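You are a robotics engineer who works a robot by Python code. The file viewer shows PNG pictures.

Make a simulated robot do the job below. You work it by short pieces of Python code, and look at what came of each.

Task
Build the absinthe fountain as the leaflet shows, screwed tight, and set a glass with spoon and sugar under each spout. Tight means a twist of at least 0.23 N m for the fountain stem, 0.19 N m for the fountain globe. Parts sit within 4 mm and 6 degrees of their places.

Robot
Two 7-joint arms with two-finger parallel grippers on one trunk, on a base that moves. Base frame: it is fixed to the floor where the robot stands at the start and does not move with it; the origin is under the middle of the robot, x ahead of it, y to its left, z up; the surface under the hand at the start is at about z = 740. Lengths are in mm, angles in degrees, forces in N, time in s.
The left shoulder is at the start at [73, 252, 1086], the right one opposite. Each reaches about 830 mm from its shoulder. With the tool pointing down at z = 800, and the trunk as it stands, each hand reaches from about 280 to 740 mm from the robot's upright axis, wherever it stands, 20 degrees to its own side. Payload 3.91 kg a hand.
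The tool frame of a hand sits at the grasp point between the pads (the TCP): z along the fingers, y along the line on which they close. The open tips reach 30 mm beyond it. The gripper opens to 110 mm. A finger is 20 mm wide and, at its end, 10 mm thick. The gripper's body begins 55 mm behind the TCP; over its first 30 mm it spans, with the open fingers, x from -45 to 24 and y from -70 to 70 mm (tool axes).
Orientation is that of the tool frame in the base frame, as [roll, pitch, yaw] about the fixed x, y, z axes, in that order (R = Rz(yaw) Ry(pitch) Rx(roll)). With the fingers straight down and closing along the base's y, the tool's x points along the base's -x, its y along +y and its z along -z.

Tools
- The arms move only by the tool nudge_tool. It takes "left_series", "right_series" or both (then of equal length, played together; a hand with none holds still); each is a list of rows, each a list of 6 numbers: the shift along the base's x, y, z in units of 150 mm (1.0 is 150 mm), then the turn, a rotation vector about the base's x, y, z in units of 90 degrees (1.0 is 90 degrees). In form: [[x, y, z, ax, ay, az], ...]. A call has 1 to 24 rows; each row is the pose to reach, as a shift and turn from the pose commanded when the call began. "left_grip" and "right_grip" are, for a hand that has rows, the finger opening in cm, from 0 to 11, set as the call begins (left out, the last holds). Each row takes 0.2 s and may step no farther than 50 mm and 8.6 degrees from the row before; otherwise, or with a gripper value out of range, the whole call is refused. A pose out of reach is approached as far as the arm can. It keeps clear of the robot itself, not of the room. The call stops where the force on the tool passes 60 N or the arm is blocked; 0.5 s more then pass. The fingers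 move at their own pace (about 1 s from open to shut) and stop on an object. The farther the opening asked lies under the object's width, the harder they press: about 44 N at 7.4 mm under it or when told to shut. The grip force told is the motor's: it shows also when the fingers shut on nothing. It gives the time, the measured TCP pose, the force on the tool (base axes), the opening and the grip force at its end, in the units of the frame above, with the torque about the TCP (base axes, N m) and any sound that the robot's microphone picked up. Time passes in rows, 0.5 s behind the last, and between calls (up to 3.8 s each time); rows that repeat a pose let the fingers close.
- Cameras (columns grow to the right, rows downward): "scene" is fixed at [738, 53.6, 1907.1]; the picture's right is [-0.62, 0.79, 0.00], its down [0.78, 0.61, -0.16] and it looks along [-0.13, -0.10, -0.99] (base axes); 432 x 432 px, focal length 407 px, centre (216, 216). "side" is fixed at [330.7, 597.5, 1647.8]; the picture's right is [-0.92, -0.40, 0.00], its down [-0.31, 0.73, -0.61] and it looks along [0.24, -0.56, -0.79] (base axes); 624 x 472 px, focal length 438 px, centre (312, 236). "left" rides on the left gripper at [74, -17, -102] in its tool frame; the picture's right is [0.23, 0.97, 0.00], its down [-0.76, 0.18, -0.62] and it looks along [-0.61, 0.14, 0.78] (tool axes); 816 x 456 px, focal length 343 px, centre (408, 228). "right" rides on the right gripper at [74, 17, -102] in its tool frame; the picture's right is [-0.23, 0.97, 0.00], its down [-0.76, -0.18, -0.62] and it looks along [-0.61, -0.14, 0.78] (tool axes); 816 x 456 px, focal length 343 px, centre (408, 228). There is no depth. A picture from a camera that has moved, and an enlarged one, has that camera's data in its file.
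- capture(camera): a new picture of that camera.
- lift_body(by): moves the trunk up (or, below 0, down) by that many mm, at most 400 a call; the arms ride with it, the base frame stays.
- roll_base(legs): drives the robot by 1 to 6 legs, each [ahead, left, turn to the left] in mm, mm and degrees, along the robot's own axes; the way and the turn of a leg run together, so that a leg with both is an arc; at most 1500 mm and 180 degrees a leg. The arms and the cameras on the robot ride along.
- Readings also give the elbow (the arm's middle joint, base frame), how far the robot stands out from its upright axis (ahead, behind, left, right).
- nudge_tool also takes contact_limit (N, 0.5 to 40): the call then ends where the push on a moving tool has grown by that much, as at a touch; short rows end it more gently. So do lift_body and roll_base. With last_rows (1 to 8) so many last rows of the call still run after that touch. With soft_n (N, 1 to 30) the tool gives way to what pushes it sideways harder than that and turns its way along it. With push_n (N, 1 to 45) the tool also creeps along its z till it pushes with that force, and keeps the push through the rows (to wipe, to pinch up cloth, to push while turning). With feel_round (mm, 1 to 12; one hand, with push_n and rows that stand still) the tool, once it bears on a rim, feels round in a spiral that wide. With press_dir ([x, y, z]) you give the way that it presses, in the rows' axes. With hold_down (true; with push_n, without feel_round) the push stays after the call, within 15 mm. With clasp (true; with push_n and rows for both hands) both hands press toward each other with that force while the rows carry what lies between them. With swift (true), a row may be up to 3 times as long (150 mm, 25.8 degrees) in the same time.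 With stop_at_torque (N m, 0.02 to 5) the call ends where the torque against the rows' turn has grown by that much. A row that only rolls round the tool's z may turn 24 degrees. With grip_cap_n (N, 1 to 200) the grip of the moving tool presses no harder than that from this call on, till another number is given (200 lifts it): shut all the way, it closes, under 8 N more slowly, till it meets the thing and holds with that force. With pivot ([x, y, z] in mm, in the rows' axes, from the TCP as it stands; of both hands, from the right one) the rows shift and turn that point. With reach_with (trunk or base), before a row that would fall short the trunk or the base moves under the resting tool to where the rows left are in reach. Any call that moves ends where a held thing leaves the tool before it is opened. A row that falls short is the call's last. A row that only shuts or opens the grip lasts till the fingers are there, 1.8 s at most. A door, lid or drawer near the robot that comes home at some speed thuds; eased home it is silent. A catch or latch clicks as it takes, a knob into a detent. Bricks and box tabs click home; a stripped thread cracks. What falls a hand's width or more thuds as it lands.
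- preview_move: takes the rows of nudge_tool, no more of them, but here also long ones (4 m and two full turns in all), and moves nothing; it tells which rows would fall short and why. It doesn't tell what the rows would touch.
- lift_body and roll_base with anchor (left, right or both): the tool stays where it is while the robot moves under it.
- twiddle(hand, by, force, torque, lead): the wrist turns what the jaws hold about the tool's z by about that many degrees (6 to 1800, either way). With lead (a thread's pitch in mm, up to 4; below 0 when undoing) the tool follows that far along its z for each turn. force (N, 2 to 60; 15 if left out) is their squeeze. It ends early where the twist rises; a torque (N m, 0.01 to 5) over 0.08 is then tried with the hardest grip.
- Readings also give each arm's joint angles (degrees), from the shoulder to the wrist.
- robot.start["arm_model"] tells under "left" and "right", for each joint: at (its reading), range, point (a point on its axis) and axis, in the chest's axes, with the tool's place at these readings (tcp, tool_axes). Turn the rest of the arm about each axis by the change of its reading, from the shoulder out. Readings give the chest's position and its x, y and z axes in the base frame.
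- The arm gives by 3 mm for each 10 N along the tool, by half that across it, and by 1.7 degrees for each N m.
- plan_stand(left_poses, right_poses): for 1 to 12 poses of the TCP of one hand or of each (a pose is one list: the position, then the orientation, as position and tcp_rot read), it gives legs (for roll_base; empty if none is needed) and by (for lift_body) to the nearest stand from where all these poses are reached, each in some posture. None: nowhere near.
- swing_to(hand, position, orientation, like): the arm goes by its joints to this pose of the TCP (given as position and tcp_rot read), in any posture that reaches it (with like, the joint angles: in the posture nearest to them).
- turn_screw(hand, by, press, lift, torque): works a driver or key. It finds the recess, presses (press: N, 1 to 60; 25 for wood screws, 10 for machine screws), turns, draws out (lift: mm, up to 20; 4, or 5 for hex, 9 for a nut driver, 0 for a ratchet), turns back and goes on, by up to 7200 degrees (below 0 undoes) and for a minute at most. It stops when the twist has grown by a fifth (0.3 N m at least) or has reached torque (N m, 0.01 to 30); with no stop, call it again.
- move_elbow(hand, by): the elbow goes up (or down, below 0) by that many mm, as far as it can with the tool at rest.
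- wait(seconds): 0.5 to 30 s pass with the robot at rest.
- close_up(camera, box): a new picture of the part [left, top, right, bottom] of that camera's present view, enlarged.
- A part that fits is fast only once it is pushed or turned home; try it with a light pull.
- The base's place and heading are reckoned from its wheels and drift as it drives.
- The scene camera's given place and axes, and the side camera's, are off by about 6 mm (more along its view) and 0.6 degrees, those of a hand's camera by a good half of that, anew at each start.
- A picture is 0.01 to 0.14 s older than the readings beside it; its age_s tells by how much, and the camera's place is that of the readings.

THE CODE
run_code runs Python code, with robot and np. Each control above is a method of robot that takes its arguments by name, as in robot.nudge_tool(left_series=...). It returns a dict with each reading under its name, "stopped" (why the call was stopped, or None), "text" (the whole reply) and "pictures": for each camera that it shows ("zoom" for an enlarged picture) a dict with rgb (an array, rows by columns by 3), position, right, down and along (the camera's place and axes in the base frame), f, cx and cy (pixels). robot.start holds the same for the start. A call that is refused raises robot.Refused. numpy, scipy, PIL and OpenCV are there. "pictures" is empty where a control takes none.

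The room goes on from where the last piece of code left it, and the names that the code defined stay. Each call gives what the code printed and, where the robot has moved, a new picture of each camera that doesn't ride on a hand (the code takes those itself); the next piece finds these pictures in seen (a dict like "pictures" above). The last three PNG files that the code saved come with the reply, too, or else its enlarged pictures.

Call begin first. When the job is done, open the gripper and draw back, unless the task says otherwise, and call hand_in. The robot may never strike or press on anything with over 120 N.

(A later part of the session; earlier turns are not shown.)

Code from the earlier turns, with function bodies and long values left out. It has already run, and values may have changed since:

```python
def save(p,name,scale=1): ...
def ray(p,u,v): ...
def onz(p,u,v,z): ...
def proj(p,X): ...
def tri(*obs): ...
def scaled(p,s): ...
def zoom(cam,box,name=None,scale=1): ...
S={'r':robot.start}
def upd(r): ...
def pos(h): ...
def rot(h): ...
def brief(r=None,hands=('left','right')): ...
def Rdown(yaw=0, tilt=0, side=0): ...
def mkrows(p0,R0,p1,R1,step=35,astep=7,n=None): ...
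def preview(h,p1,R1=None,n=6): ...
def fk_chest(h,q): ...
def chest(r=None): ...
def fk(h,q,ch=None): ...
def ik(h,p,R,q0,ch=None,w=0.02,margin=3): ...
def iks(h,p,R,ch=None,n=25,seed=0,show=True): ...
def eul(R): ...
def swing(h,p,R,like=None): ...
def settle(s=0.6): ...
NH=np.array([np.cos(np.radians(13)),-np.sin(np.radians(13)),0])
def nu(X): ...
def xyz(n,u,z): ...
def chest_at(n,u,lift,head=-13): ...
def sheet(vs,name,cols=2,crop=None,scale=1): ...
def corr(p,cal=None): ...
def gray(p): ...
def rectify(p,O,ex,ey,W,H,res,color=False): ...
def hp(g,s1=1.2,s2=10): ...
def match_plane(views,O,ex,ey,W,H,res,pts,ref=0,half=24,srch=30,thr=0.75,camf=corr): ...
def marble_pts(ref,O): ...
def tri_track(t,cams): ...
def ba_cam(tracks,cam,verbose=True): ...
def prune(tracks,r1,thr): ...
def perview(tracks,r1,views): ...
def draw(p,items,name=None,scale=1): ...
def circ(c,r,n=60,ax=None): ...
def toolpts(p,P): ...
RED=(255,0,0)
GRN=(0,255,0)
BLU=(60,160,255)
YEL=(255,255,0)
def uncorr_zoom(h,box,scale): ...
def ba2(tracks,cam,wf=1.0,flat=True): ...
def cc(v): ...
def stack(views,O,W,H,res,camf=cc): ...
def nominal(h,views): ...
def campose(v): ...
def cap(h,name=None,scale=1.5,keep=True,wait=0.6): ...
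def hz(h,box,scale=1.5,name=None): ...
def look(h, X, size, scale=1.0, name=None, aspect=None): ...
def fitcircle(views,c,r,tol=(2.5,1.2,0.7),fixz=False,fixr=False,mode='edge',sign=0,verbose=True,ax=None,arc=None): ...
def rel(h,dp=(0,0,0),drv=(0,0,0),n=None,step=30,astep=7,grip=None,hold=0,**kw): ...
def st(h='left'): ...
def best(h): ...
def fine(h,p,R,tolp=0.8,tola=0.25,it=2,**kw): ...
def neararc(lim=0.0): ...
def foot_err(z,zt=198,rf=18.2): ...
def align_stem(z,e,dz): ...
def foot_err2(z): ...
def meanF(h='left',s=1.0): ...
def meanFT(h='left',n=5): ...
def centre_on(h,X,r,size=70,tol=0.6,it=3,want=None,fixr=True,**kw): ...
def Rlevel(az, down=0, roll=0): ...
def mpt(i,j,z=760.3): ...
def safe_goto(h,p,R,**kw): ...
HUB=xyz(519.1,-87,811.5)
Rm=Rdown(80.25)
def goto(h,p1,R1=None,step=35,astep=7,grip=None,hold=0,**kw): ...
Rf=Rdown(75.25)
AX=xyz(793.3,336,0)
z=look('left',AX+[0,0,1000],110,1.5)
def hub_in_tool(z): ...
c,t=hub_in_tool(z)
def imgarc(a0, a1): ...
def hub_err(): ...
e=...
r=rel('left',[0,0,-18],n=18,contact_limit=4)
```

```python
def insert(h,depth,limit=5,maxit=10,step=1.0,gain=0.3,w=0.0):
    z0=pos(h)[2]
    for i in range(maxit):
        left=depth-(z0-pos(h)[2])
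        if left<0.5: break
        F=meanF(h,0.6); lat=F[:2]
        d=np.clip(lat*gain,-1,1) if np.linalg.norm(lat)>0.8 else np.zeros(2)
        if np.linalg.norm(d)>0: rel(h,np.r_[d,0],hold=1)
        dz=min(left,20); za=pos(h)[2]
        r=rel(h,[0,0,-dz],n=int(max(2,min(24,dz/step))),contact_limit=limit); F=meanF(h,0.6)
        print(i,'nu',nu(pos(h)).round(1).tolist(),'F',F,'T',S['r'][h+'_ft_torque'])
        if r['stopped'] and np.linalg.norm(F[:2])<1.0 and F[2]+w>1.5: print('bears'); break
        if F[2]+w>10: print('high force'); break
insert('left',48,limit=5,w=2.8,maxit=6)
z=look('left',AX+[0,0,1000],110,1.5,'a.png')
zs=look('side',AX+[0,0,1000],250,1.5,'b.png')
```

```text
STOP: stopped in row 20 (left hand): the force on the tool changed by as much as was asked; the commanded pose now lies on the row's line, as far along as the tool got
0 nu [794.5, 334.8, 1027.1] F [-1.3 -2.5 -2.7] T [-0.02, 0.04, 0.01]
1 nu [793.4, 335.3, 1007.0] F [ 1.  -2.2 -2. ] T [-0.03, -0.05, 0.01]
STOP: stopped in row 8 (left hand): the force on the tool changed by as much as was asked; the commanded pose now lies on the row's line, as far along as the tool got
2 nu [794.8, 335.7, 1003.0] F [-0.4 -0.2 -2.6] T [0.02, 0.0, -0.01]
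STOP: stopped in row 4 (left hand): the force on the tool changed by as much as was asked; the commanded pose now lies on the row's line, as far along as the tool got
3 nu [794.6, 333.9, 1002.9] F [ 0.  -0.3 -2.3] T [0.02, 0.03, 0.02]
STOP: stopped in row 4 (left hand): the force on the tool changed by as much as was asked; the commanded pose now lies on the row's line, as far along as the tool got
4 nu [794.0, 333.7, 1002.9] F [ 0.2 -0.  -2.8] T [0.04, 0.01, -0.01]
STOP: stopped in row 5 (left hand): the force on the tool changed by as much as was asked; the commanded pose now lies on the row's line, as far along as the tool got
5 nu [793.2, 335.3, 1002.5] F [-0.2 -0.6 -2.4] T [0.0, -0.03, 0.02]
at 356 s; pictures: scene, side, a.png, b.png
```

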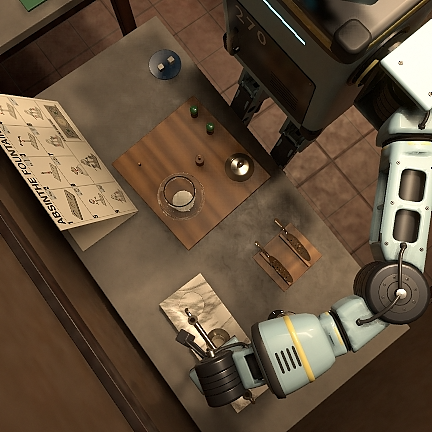

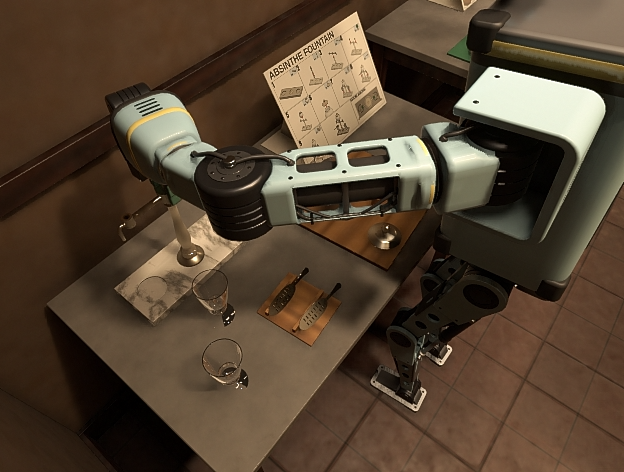

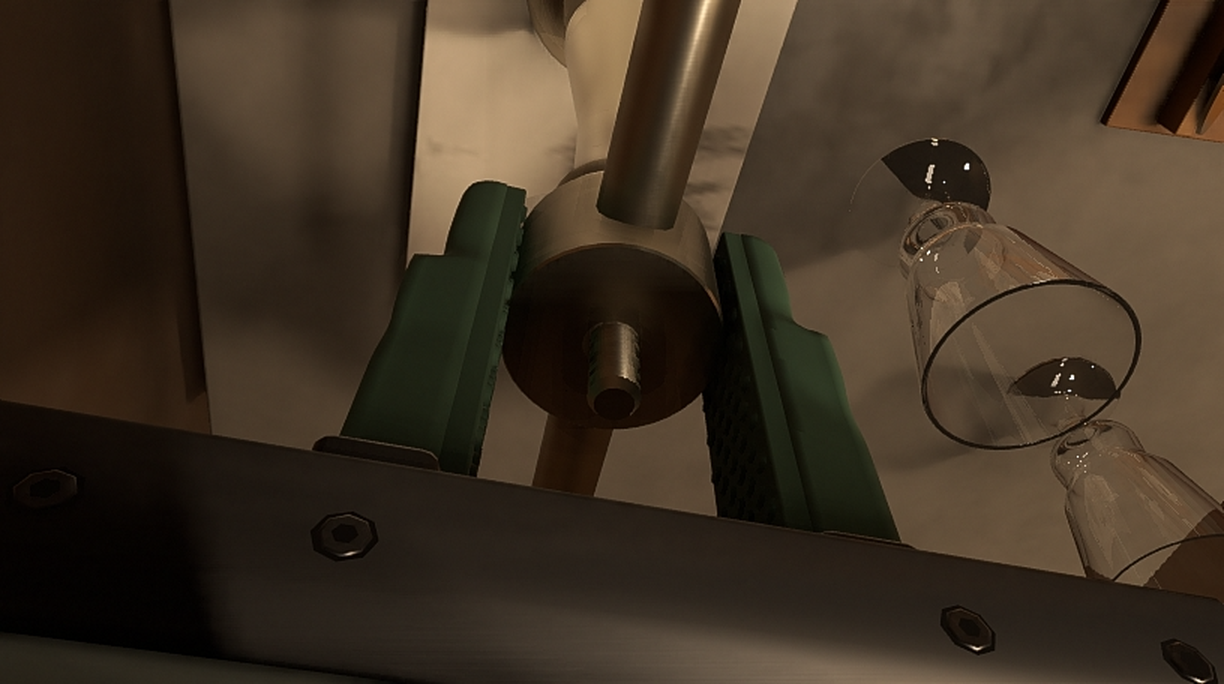

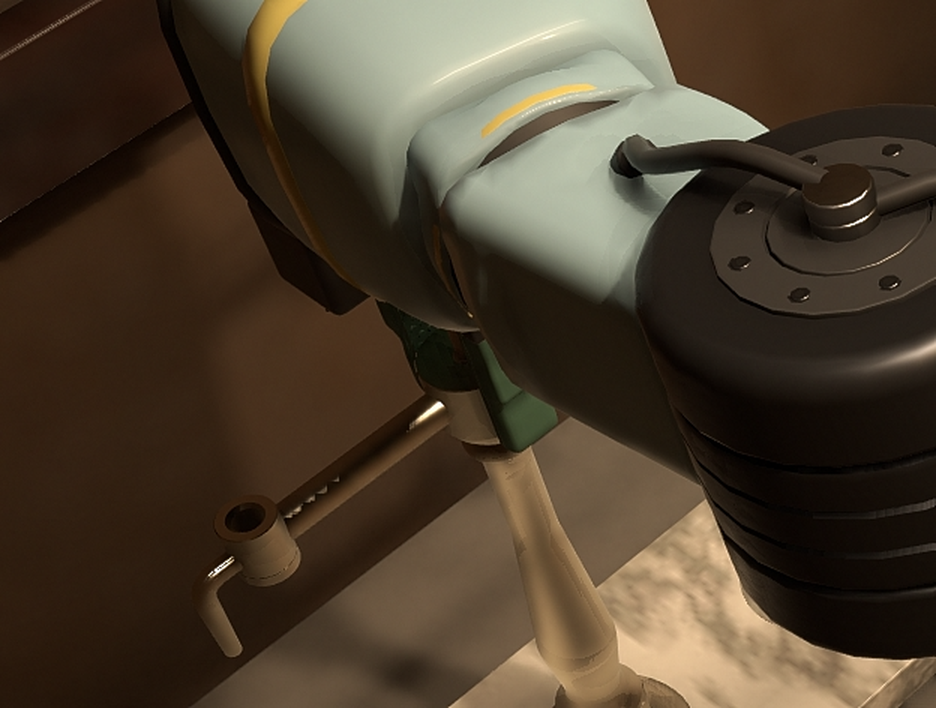

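```python
rel('left',[0,0,-2],n=4); print(meanF()); st()
rel('left',[0,0,1],n=2)
rel('left',grip=6,hold=4); rel('left',[0,0,90],step=15)
UM=np.array([np.cos(np.radians(75.25)),np.sin(np.radians(75.25)),0]); NM=np.array([UM[1],-UM[0],0])
AX=xyz(793.8,335.8,0)
TV=[]
for p,R in [(xyz(780,335,1130),Rdown(-13+10)),(xyz(800,336,1120),Rdown(167))]:
    safe_goto('left',p,R); TV.append(look('left',AX+[0,0,1000],150,1.5))
TAP={}
for k,s in (('L',1),('R',-1)):
    TAP[k],_=fitcircle(TV,AX+s*95.2*UM+[0,0,999.5],10.2,tol=(3,1.2,0.7))
hc,_=fitcircle(TV,AX+[0,0,1000],17.6)
d=TAP['L']-TAP['R']; print('heading',np.degrees(np.arctan2(d[1],d[0])),'len',np.linalg.norm(d))
sheet([{'rgb':draw(v,[(circ(TAP['L'],10.2),GRN,'line'),(circ(TAP['R'],10.2),GRN,'line'),(circ(hc,17.6),GRN,'line')])} for v in TV],'a.png',1)
```

```text
[-1.   0.4  4.4]
left nu [793.2, 335.1, 1002.4] [179.9, 0.1, -104.8] F [-0.9, 0.4, 3.7] T [0.11, -0.02, 0.01] w 34.1 gf 44.2 q [90.4, 47.6, -90.7, 64.9, -91.6, 83.2, -74.5] elb [494.0, 397.0, 1229.0]
circle nu [795.6, 432.21, 998.06] r 10.35 n [78, 70] mad 0.16
circle nu [789.97, 239.78, 998.65] r 10.36 n [34, 89] mad 0.09
circle nu [792.67, 336.05, 998.43] r 17.91 n [82, 88] mad 0.21
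heading 75.32652681543878 len 192.52060396902695
at 374 s; pictures: scene, side, a.png
```

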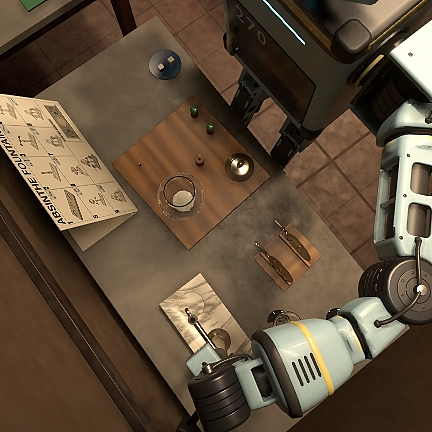

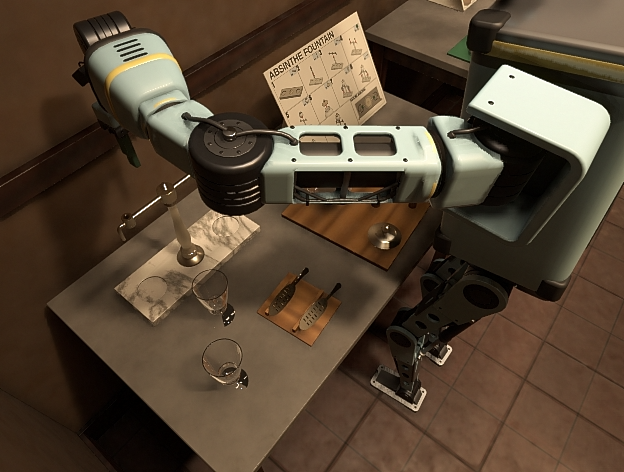

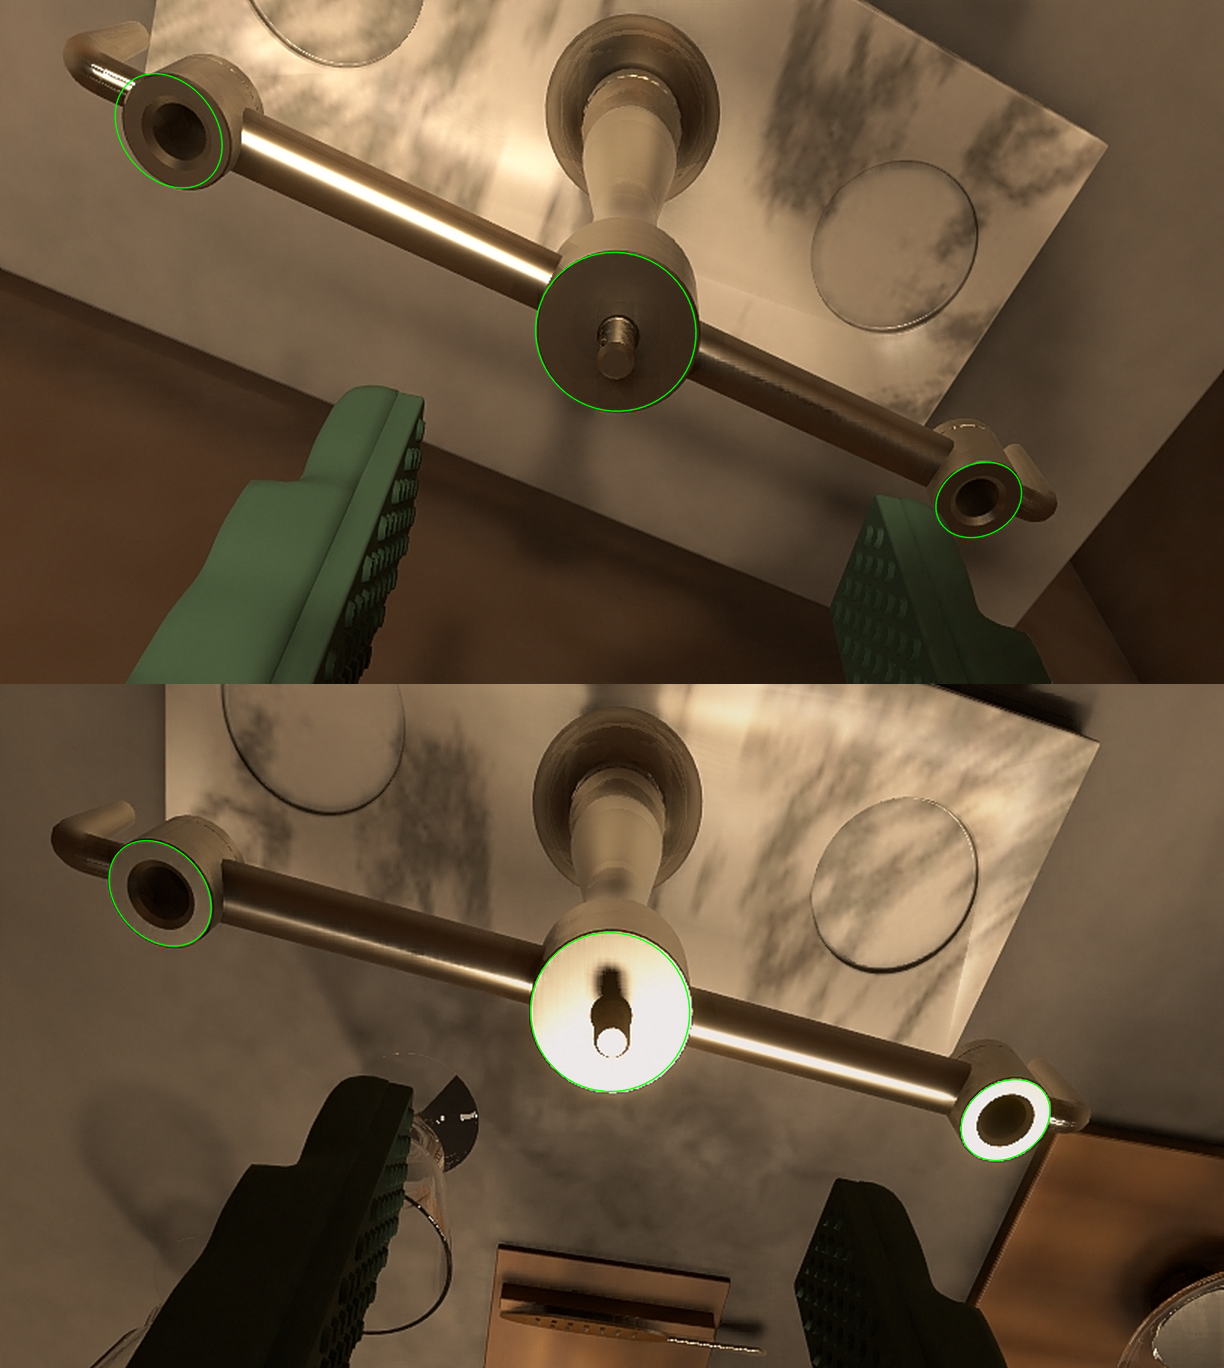

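```python
for k,s in (('L',1),('R',-1)): TAP[k]=xyz(793.3,336,999.5)+s*95.3*UM
KEY=[xyz(440.2,-210.7,795),xyz(436.6,-141.2,795)]
z=look('side',(KEY[0]+KEY[1])/2-[0,0,20],110,2)
its=[]
for K in KEY:
    for zz in (751,761,771,781,791): its.append((circ([K[0],K[1],zz],10.5)[0:60],GRN if zz in(751,771,791) else BLU,'line'))
save(z,'a.png'); draw(z,its,'b.png')
safe_goto('left',xyz(620,100,1130),Rdown(110))
for K in KEY:
    for yaw in (77,110,167-90,50):
        print(yaw,preview('left',K+[0,0,10],Rdown(yaw),n=10))
```

```text
goto left err [3.4 1.9 2.4] 0.22 None
77 every row is in reach
110 every row is in reach
77 every row is in reach
50 every row is in reach
77 every row is in reach
110 every row is in reach
77 every row is in reach
50 every row is in reach
at 377 s; pictures: scene, side, a.png, b.png
```

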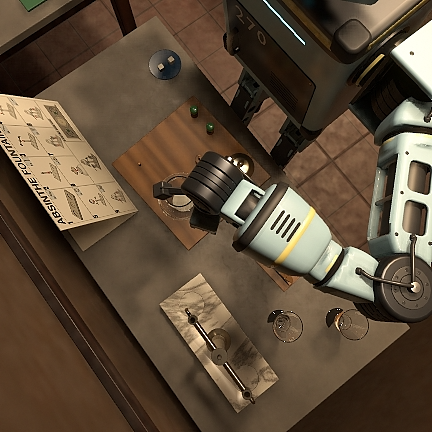

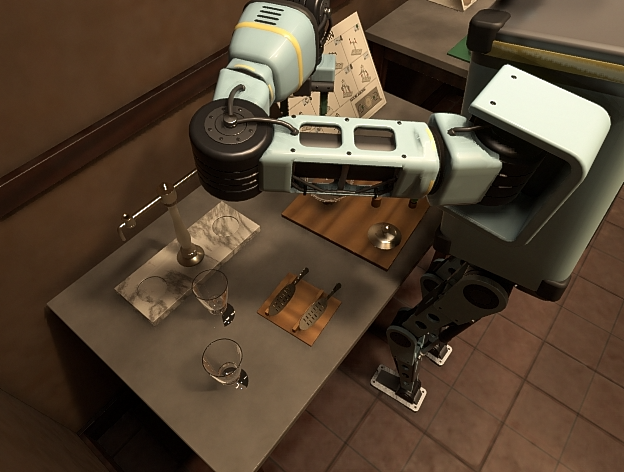

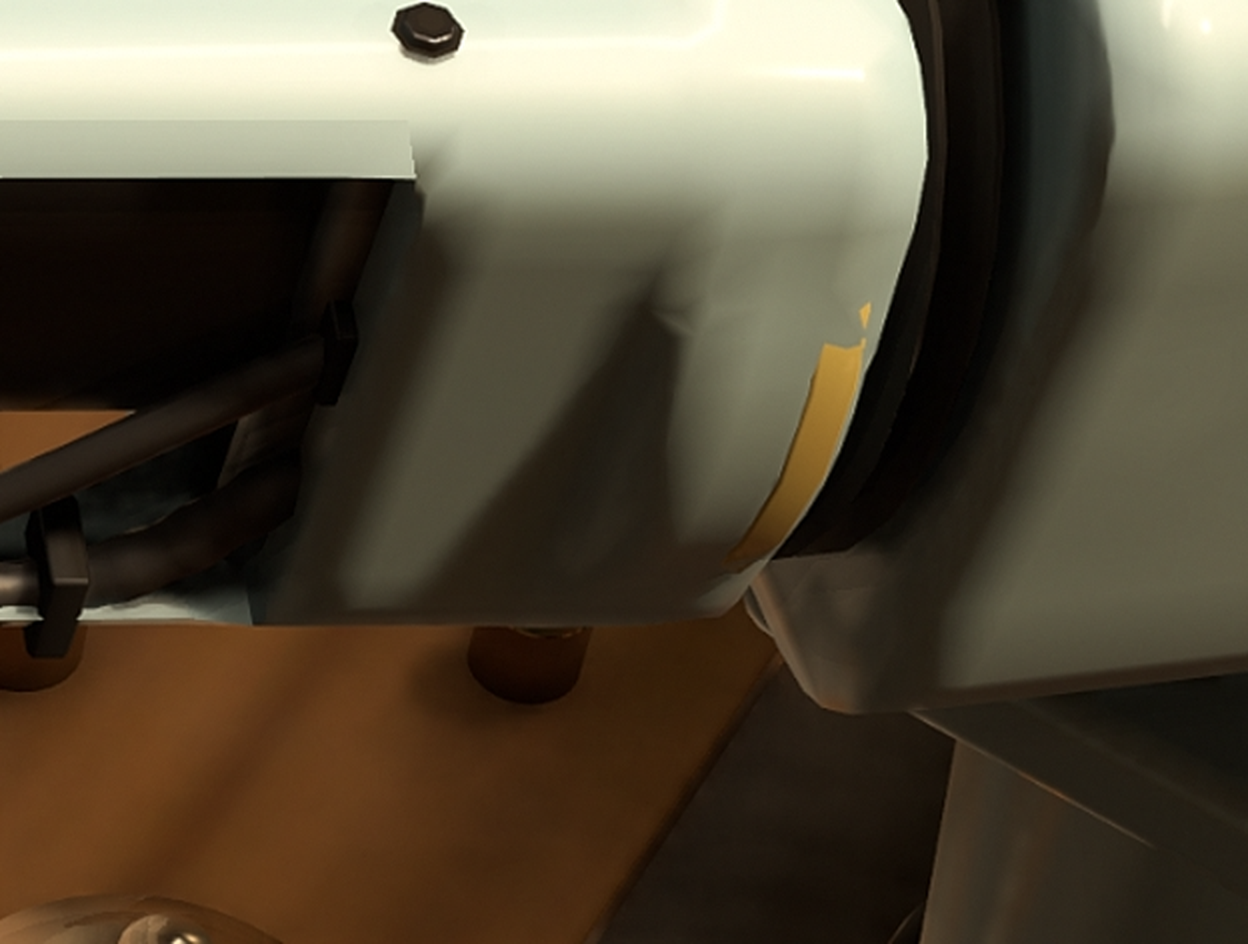

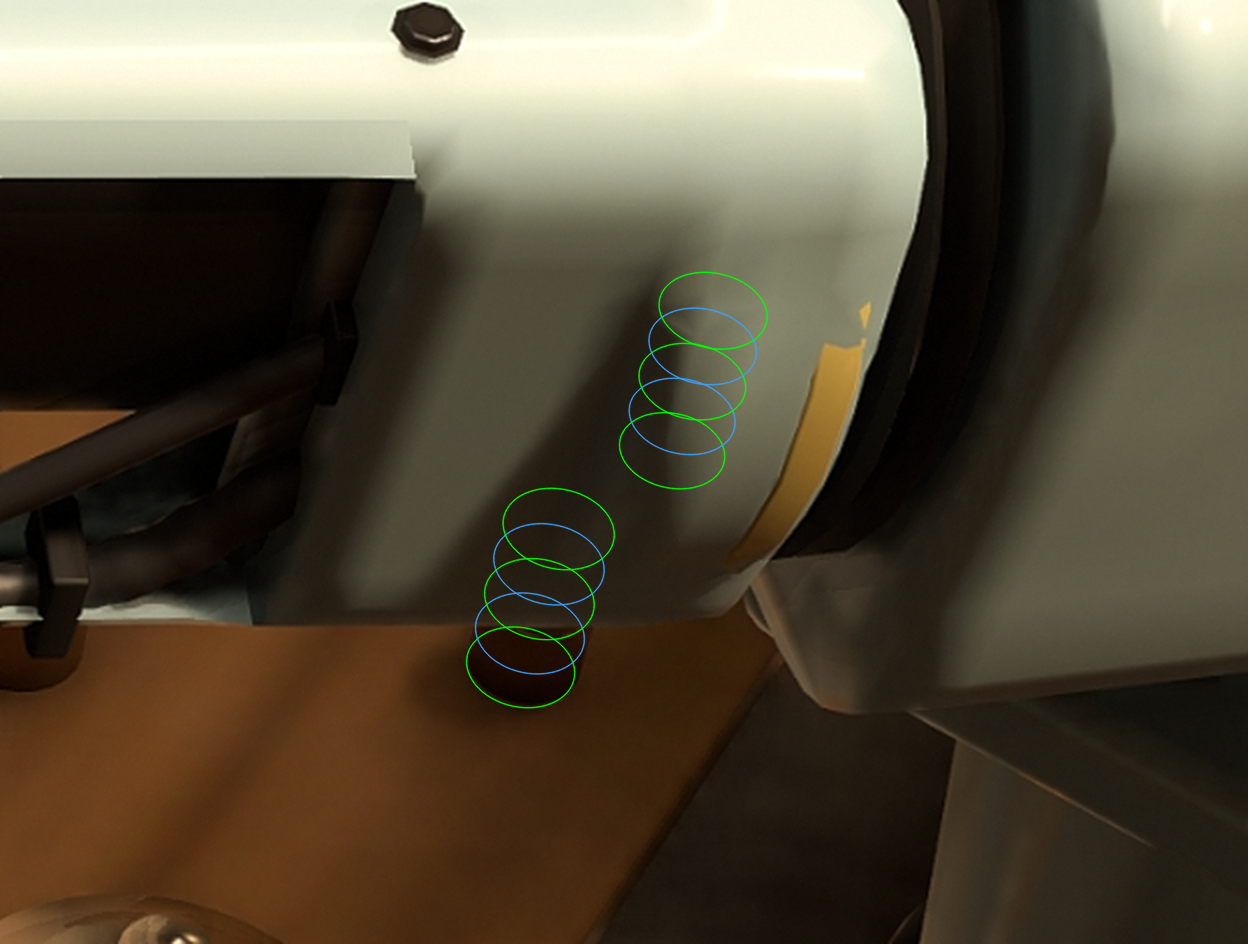

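```python
safe_goto('left',xyz(520,-170,1020),Rdown(150),grip=7)
safe_goto('left',xyz(510,-175,890),Rdown(150),step=25); st()
KV=[look('left',(KEY[0]+KEY[1])/2-[0,0,15],90,1.5)]
safe_goto('left',xyz(445,-225,880),Rdown(85),step=25); st()
KV.append(look('left',(KEY[0]+KEY[1])/2-[0,0,15],110,1.5))
its=[]
for K in KEY:
    for zz in (751,771,791): its.append((circ([K[0],K[1],zz],10.5)[0:60],GRN ,'line'))
sheet(KV,'a.png',1); sheet([{'rgb':draw(v,its)} for v in KV],'b.png',1)
```

```text
goto left err [-3.3 -2.7 -4.1] 0.2 None
left nu [510.7, -176.7, 889.2] [-180.0, -0.2, -30.1] F [-0.2, -0.5, -0.4] T [0.01, -0.02, 0.0] w 70.1 gf 0.0 q [80.4, -4.4, -107.1, 97.0, -109.0, 77.1, 88.9] elb [563.0, 120.0, 1156.0]
left nu [443.8, -224.7, 879.1] [-179.8, 0.3, -95.2] F [-0.1, 1.0, 0.2] T [0.02, 0.01, 0.01] w 70.1 gf 0.0 q [82.6, -17.3, -113.8, 93.9, -105.7, 72.5, 34.2] elb [548.0, 46.0, 1168.0]
at 386 s; pictures: scene, side, a.png, b.png
```

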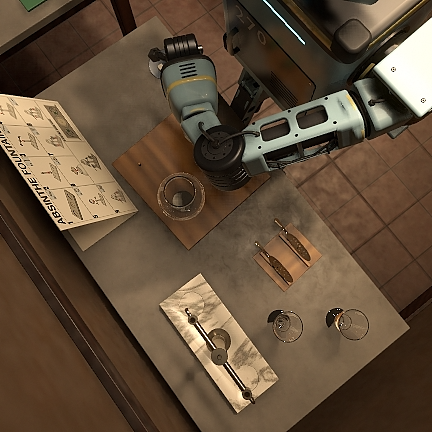

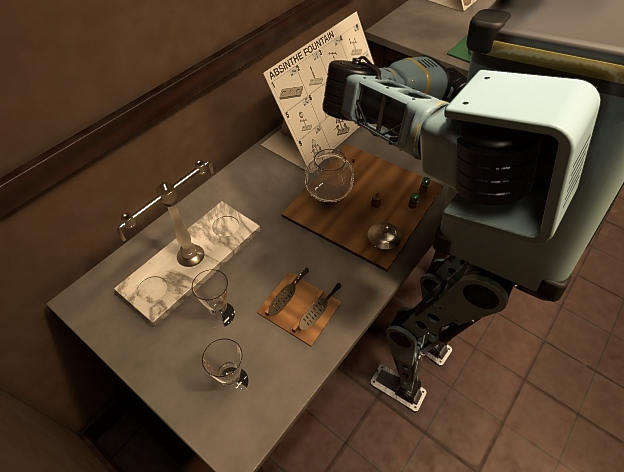

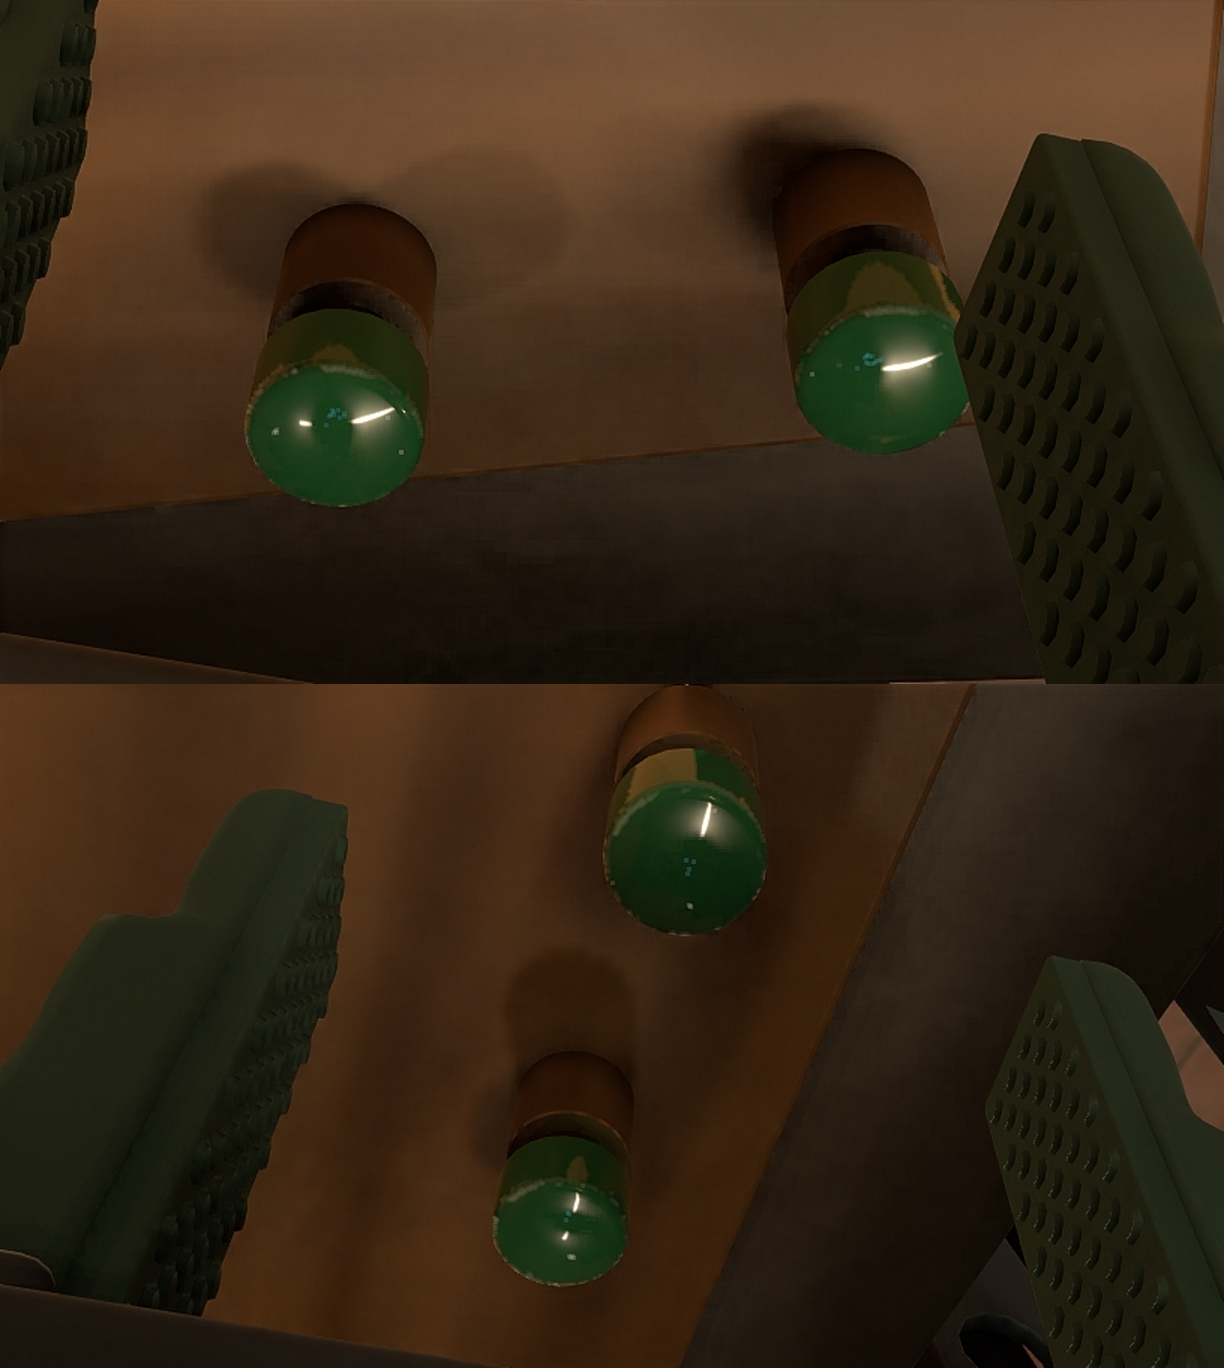

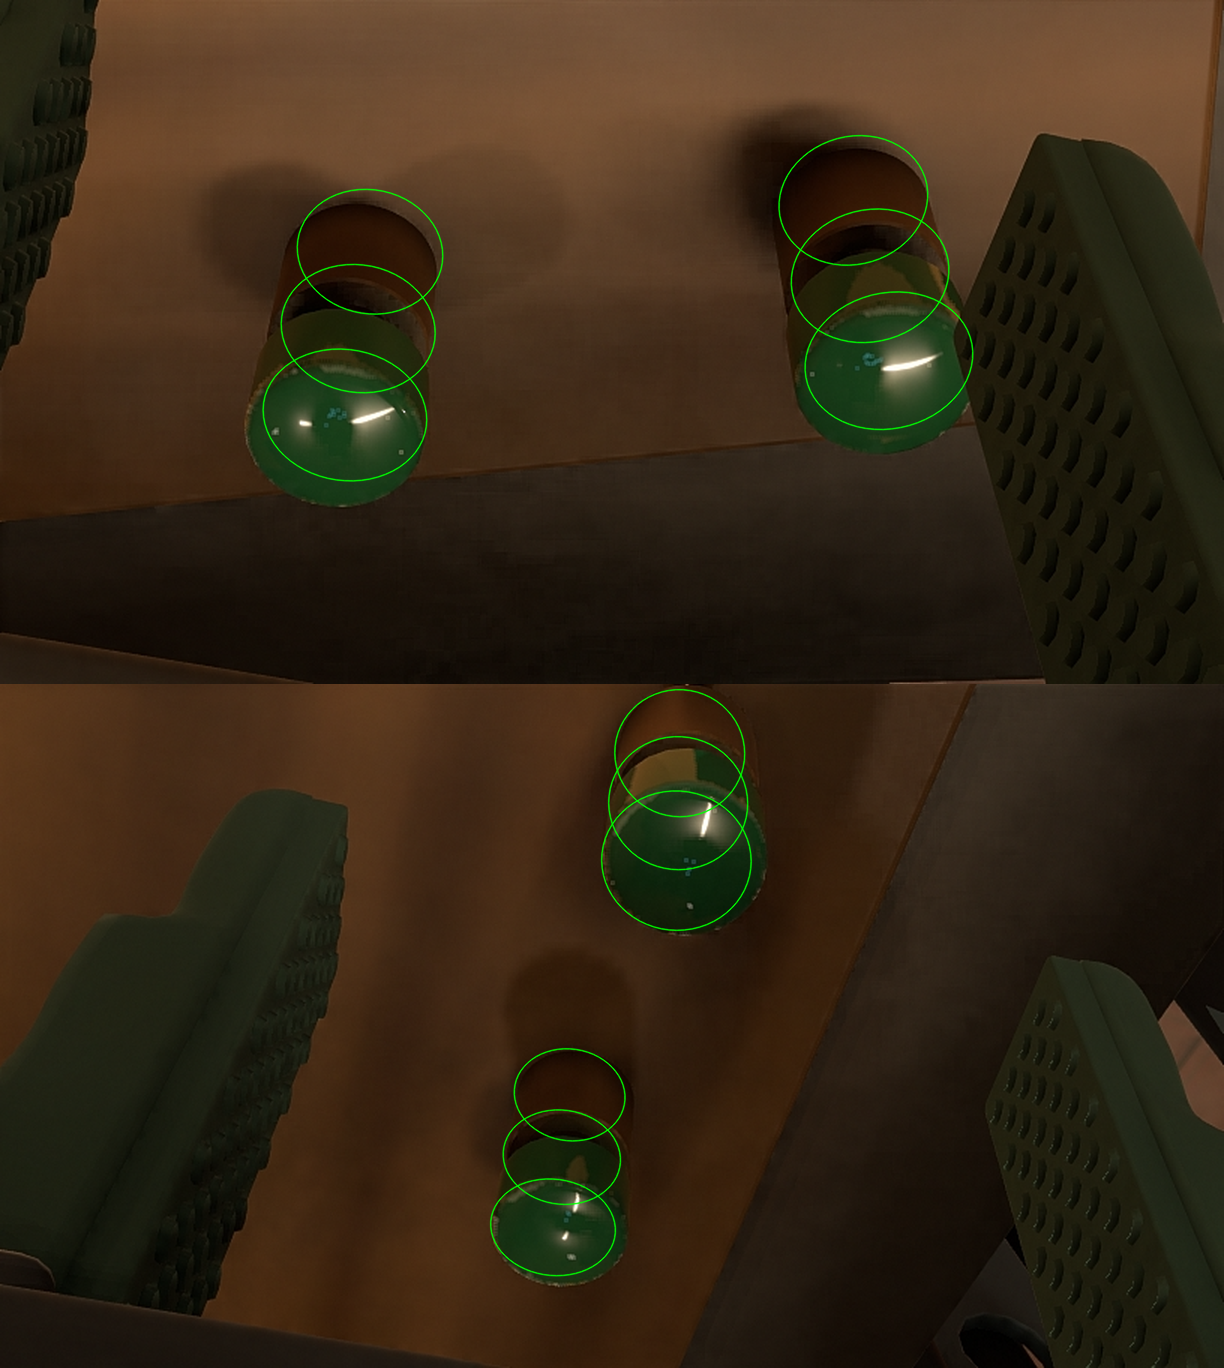

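```python
def greenview(v):
    a=np.asarray(v['rgb']).astype(np.float32); g=np.clip((a[...,1]-a[...,0])/(a[...,1]+a[...,0]+20)*400+100,0,255)
    q=dict(v); q['rgb']=np.repeat(g[...,None],3,2); return q
for i in (0,1):
    c,r_=fitcircle([greenview(v) for v in KV],KEY[i]*[1,1,0]+[0,0,792]-NH*1.7,11,arc=imgarc(170,10),sign=-1); KEY[i]=c
Rk=Rdown(85)
safe_goto('left',KEY[0]+[0,0,45],Rk,grip=4.5,step=15); fine('left',KEY[0]+[0,0,45],Rk)
def knob_in_tool(h,X,size=70,z=None,r=11.2):
    if z is None: settle(); z=look(h,X,size,1.5)
    c,r_=fitcircle([greenview(z)],X,r,fixz=True,arc=imgarc(170,10),sign=-1,verbose=False)
    t=z['tR'].inv().apply(c-z['tp']); print('knob in tool',t,'nu',nu(c),'r',round(r_,2))
    draw(z,[(circ(c,r_),RED,'line')],'a.png'); return z,c,t
z,c,t=knob_in_tool('left',KEY[0]); st()
```

```text
circle nu [438.17, -210.25, 792.61] r 11.14 n [46, 20] mad 0.12
circle nu [434.8, -140.11, 791.22] r 11.42 n [25, 34] mad 0.14
knob in tool [ 0.4 -1.6 45.7] nu [ 439.7 -211.8  792.6] r 11.49
left nu [439.1, -210.8, 838.0] [-179.9, 0.1, -95.0] F [-0.4, -0.2, 0.1] T [0.01, 0.0, -0.02] w 44.9 gf 0.1 q [76.3, -15.0, -116.4, 93.0, -112.2, 71.7, 34.2] elb [542.0, 59.0, 1136.0]
at 391 s; pictures: scene, side, a.png
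```

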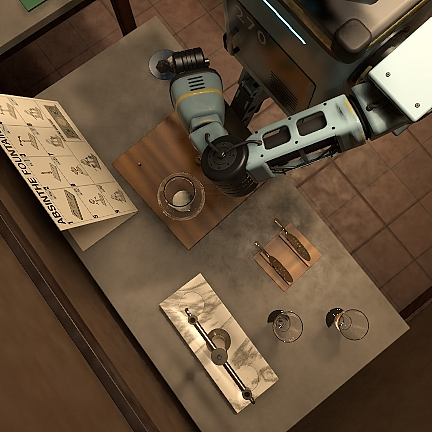

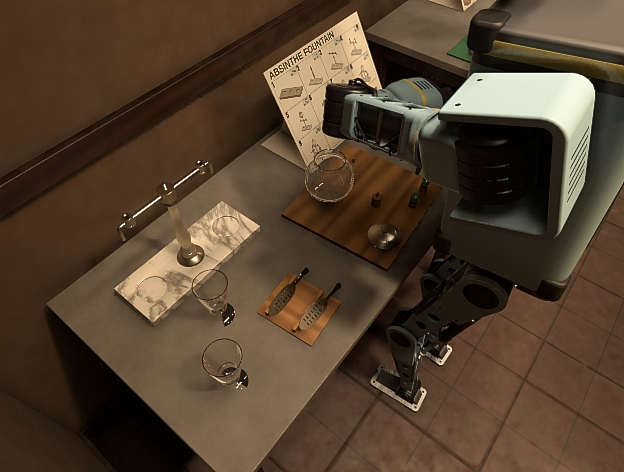

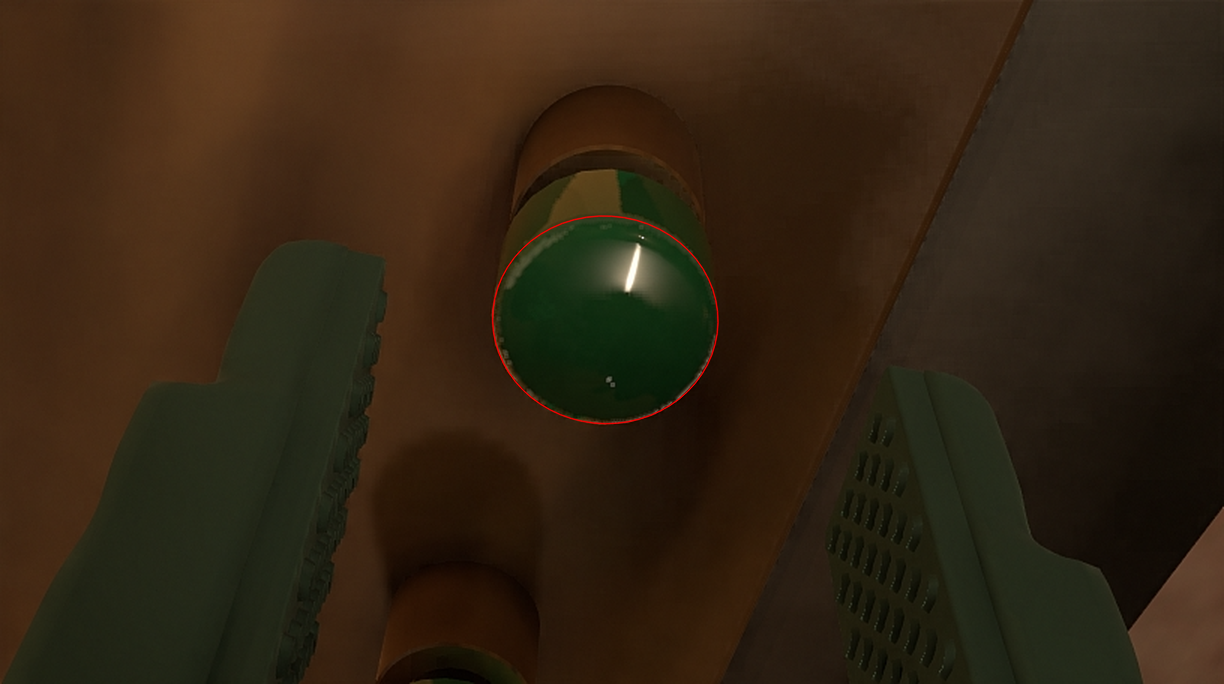

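```python
def pick_key(K,z,t):
    r=rel('left',z['tR'].apply([t[0],t[1],0])+[0,0,-(t[2]-14.5)],step=8,contact_limit=5); assert not r['stopped']
    z,c,t=knob_in_tool('left',K,55)
    if np.linalg.norm(t[:2])>0.7:
        rel('left',z['tR'].apply([t[0],t[1],0]),hold=1); z,c,t=knob_in_tool('left',K,55)
    rel('left',grip=0,hold=3,grip_cap_n=30); print(meanF()); st()
    r=rel('left',[0,0,8],step=2,contact_limit=12); print(meanF()); 
    r=rel('left',[0,0,32],step=4,contact_limit=10); print(meanF()); st()
    return t
tk=pick_key(KEY[0],z,t)
z=look('left',toolpts(cap('left'),[0,0,30]),70,1.5,'b.png')
zs=look('side',KEY[0]+[0,0,10],100,1.5,'c.png')
```

```text
knob in tool [ 0.7 -0.7 14.9] nu [ 440.6 -211.1  792.6] r 11.46
knob in tool [-1.1  0.5 15.9] nu [ 439.5 -209.5  792.6] r 11.52
[ 0.   0.3 -0. ]
left nu [441.4, -211.1, 807.2] [-179.9, 0.1, -95.0] F [0.4, 0.9, -0.6] T [0.02, 0.01, -0.03] w 21.4 gf 25.7 q [70.7, -14.3, -116.8, 88.4, -116.4, 71.5, 31.1] elb [527.0, 64.0, 1108.0]
[-0.5 -0.2 -0.7]
[ 0.2 -0.1 -0.2]
left nu [440.3, -210.1, 849.0] [-179.9, 0.1, -95.0] F [-0.1, -0.9, 0.1] T [0.0, 0.03, 0.0] w 21.4 gf 25.8 q [74.6, -13.6, -113.1, 93.9, -113.7, 75.3, 33.0] elb [538.0, 66.0, 1126.0]
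at 403 s; pictures: scene, side, a.png, b.png, c.png
```

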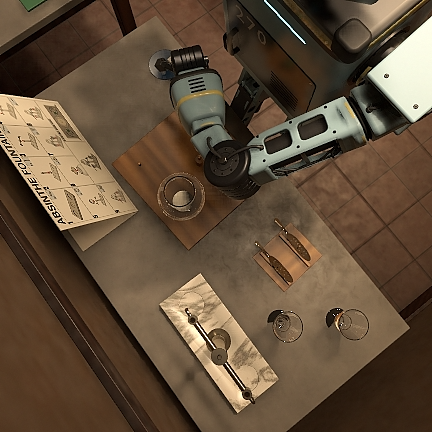

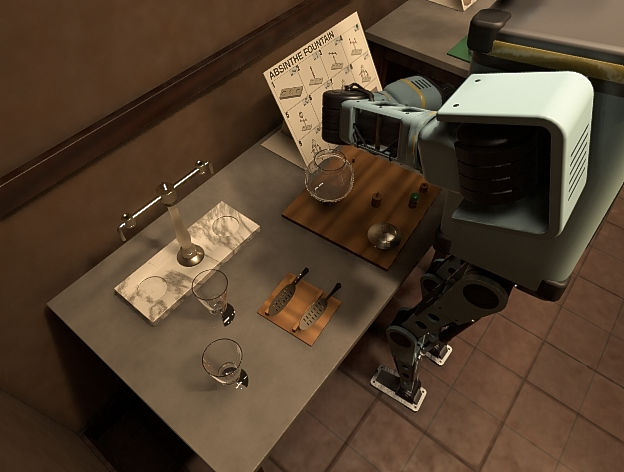

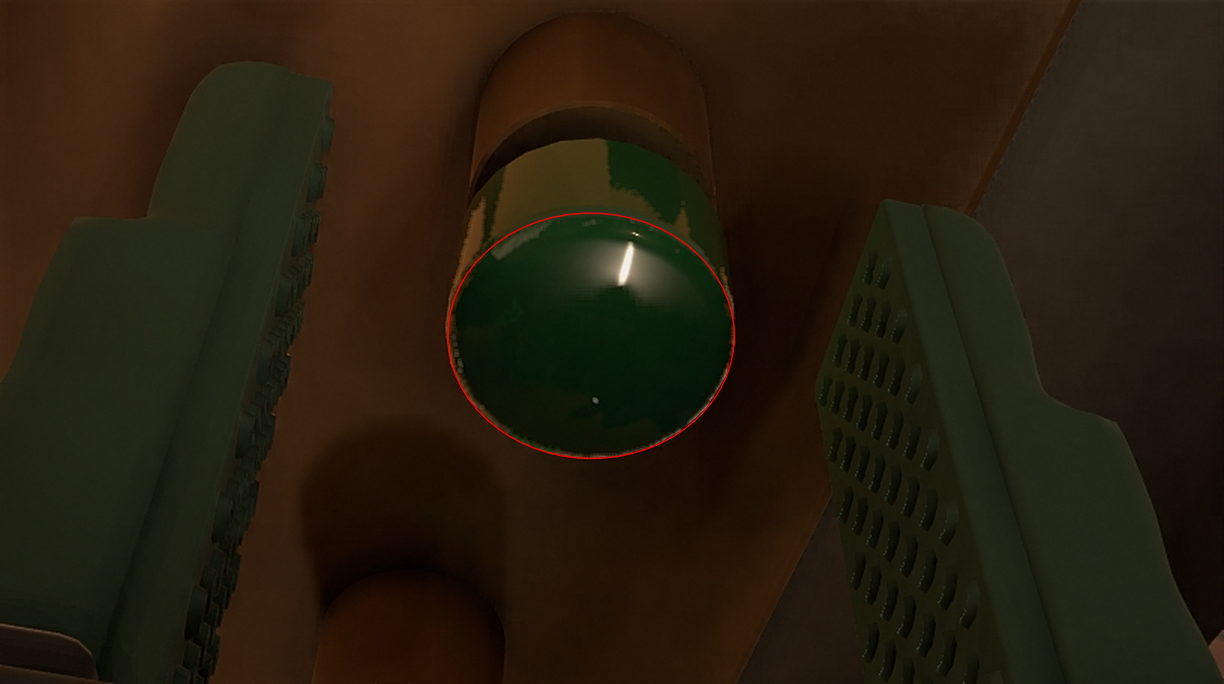

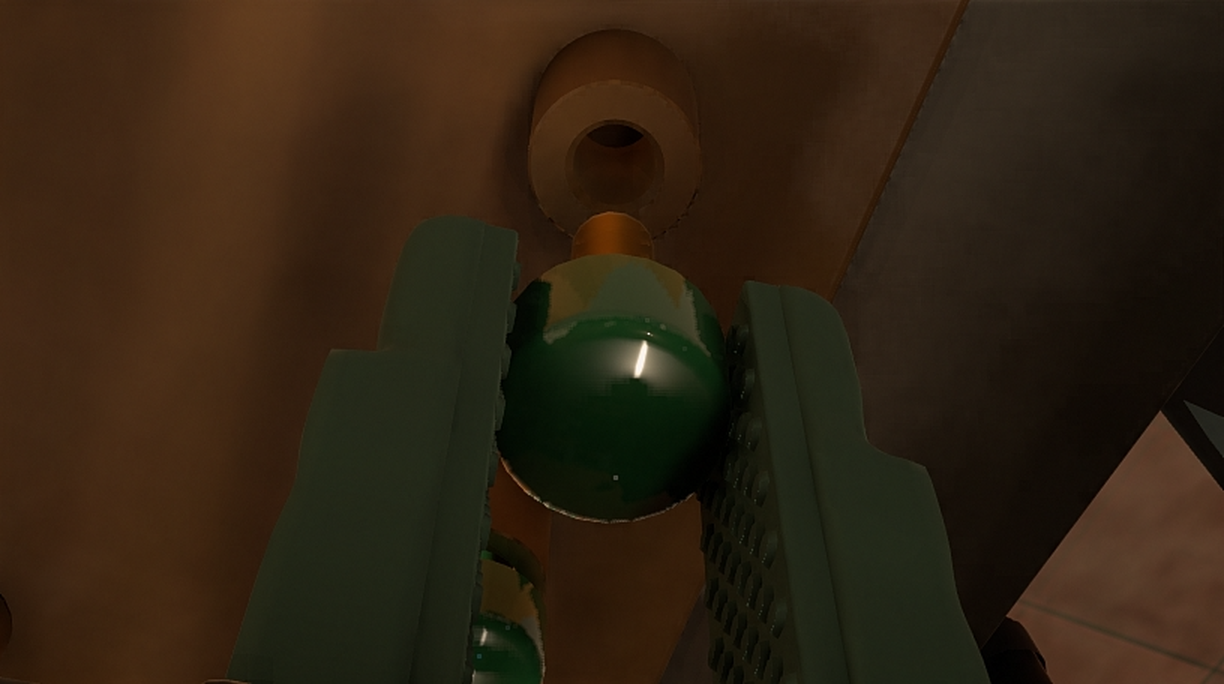

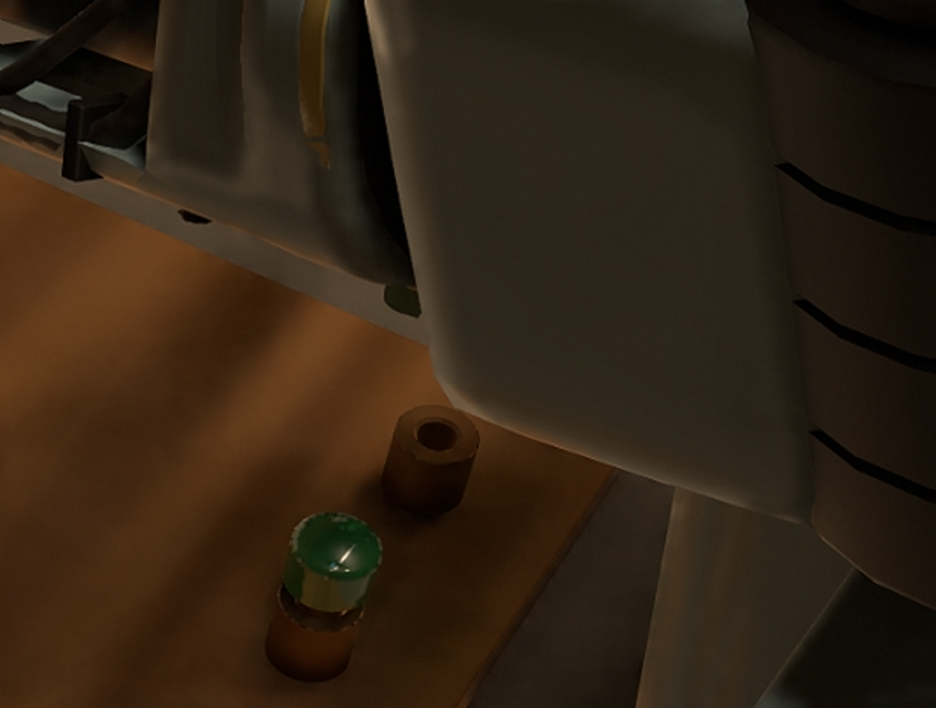

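```python
def tool_plane(z,u,v,zt):
    o,d=ray(z,u,v); o=z['tR'].inv().apply(o-z['tp']); d=z['tR'].inv().apply(d); return o+d*(zt-o[2])/d[2]
for zt in (48,52,56,60): print(zt,tool_plane(z,612,212,zt),tool_plane(z,572,246,zt),tool_plane(z,654,246,zt))
zk=z
def to_tap(k):
    safe_goto('left',xyz(470,-170,1000),Rk,step=30)
    safe_goto('left',xyz(620,80,1130),Rdown(100),step=35)
    safe_goto('left',TAP[k]+[0,0,125],Rdown(100),step=30)
    safe_goto('left',TAP[k]+[0,0,80],Rdown(100),step=15); fine('left',TAP[k]+[0,0,80],Rdown(100)); settle(); st()
to_tap('R')
z=look('left',TAP['R']+[0,0,15],60,1.5)
c,r_=fitcircle([z],TAP['R'],10.3,fixz=True)
draw(z,[(circ(c,r_),GRN,'line')],'a.png')
zs=look('side',TAP['R']+[0,0,20],100,1.5,'c.png')
```

```text
48 [ 6.  -1.5 48. ] [ 1.1 -4.9 48. ] [ 3.1  4.  48. ]
52 [ 4.2 -1.1 52. ] [-0.8 -4.6 52. ] [ 1.3  4.5 52. ]
56 [ 2.5 -0.7 56. ] [-2.7 -4.3 56. ] [-0.5  5.  56. ]
60 [ 0.8 -0.3 60. ] [-4.5 -4.  60. ] [-2.3  5.5 60. ]
goto left err [-3.8  1.7 -2.1] 0.17 None
left nu [790.3, 241.7, 1080.5] [-180.0, 0.0, -79.6] F [0.3, -0.3, -0.6] T [0.01, 0.01, -0.02] w 21.4 gf 26.4 q [95.8, 43.0, -86.4, 74.9, -91.5, 92.5, -35.0] elb [516.0, 377.0, 1258.0]
circle nu [790.6, 239.55, 999.5] r 10.29 n [68] mad 0.07
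at 417 s; pictures: scene, side, a.png, c.png
```

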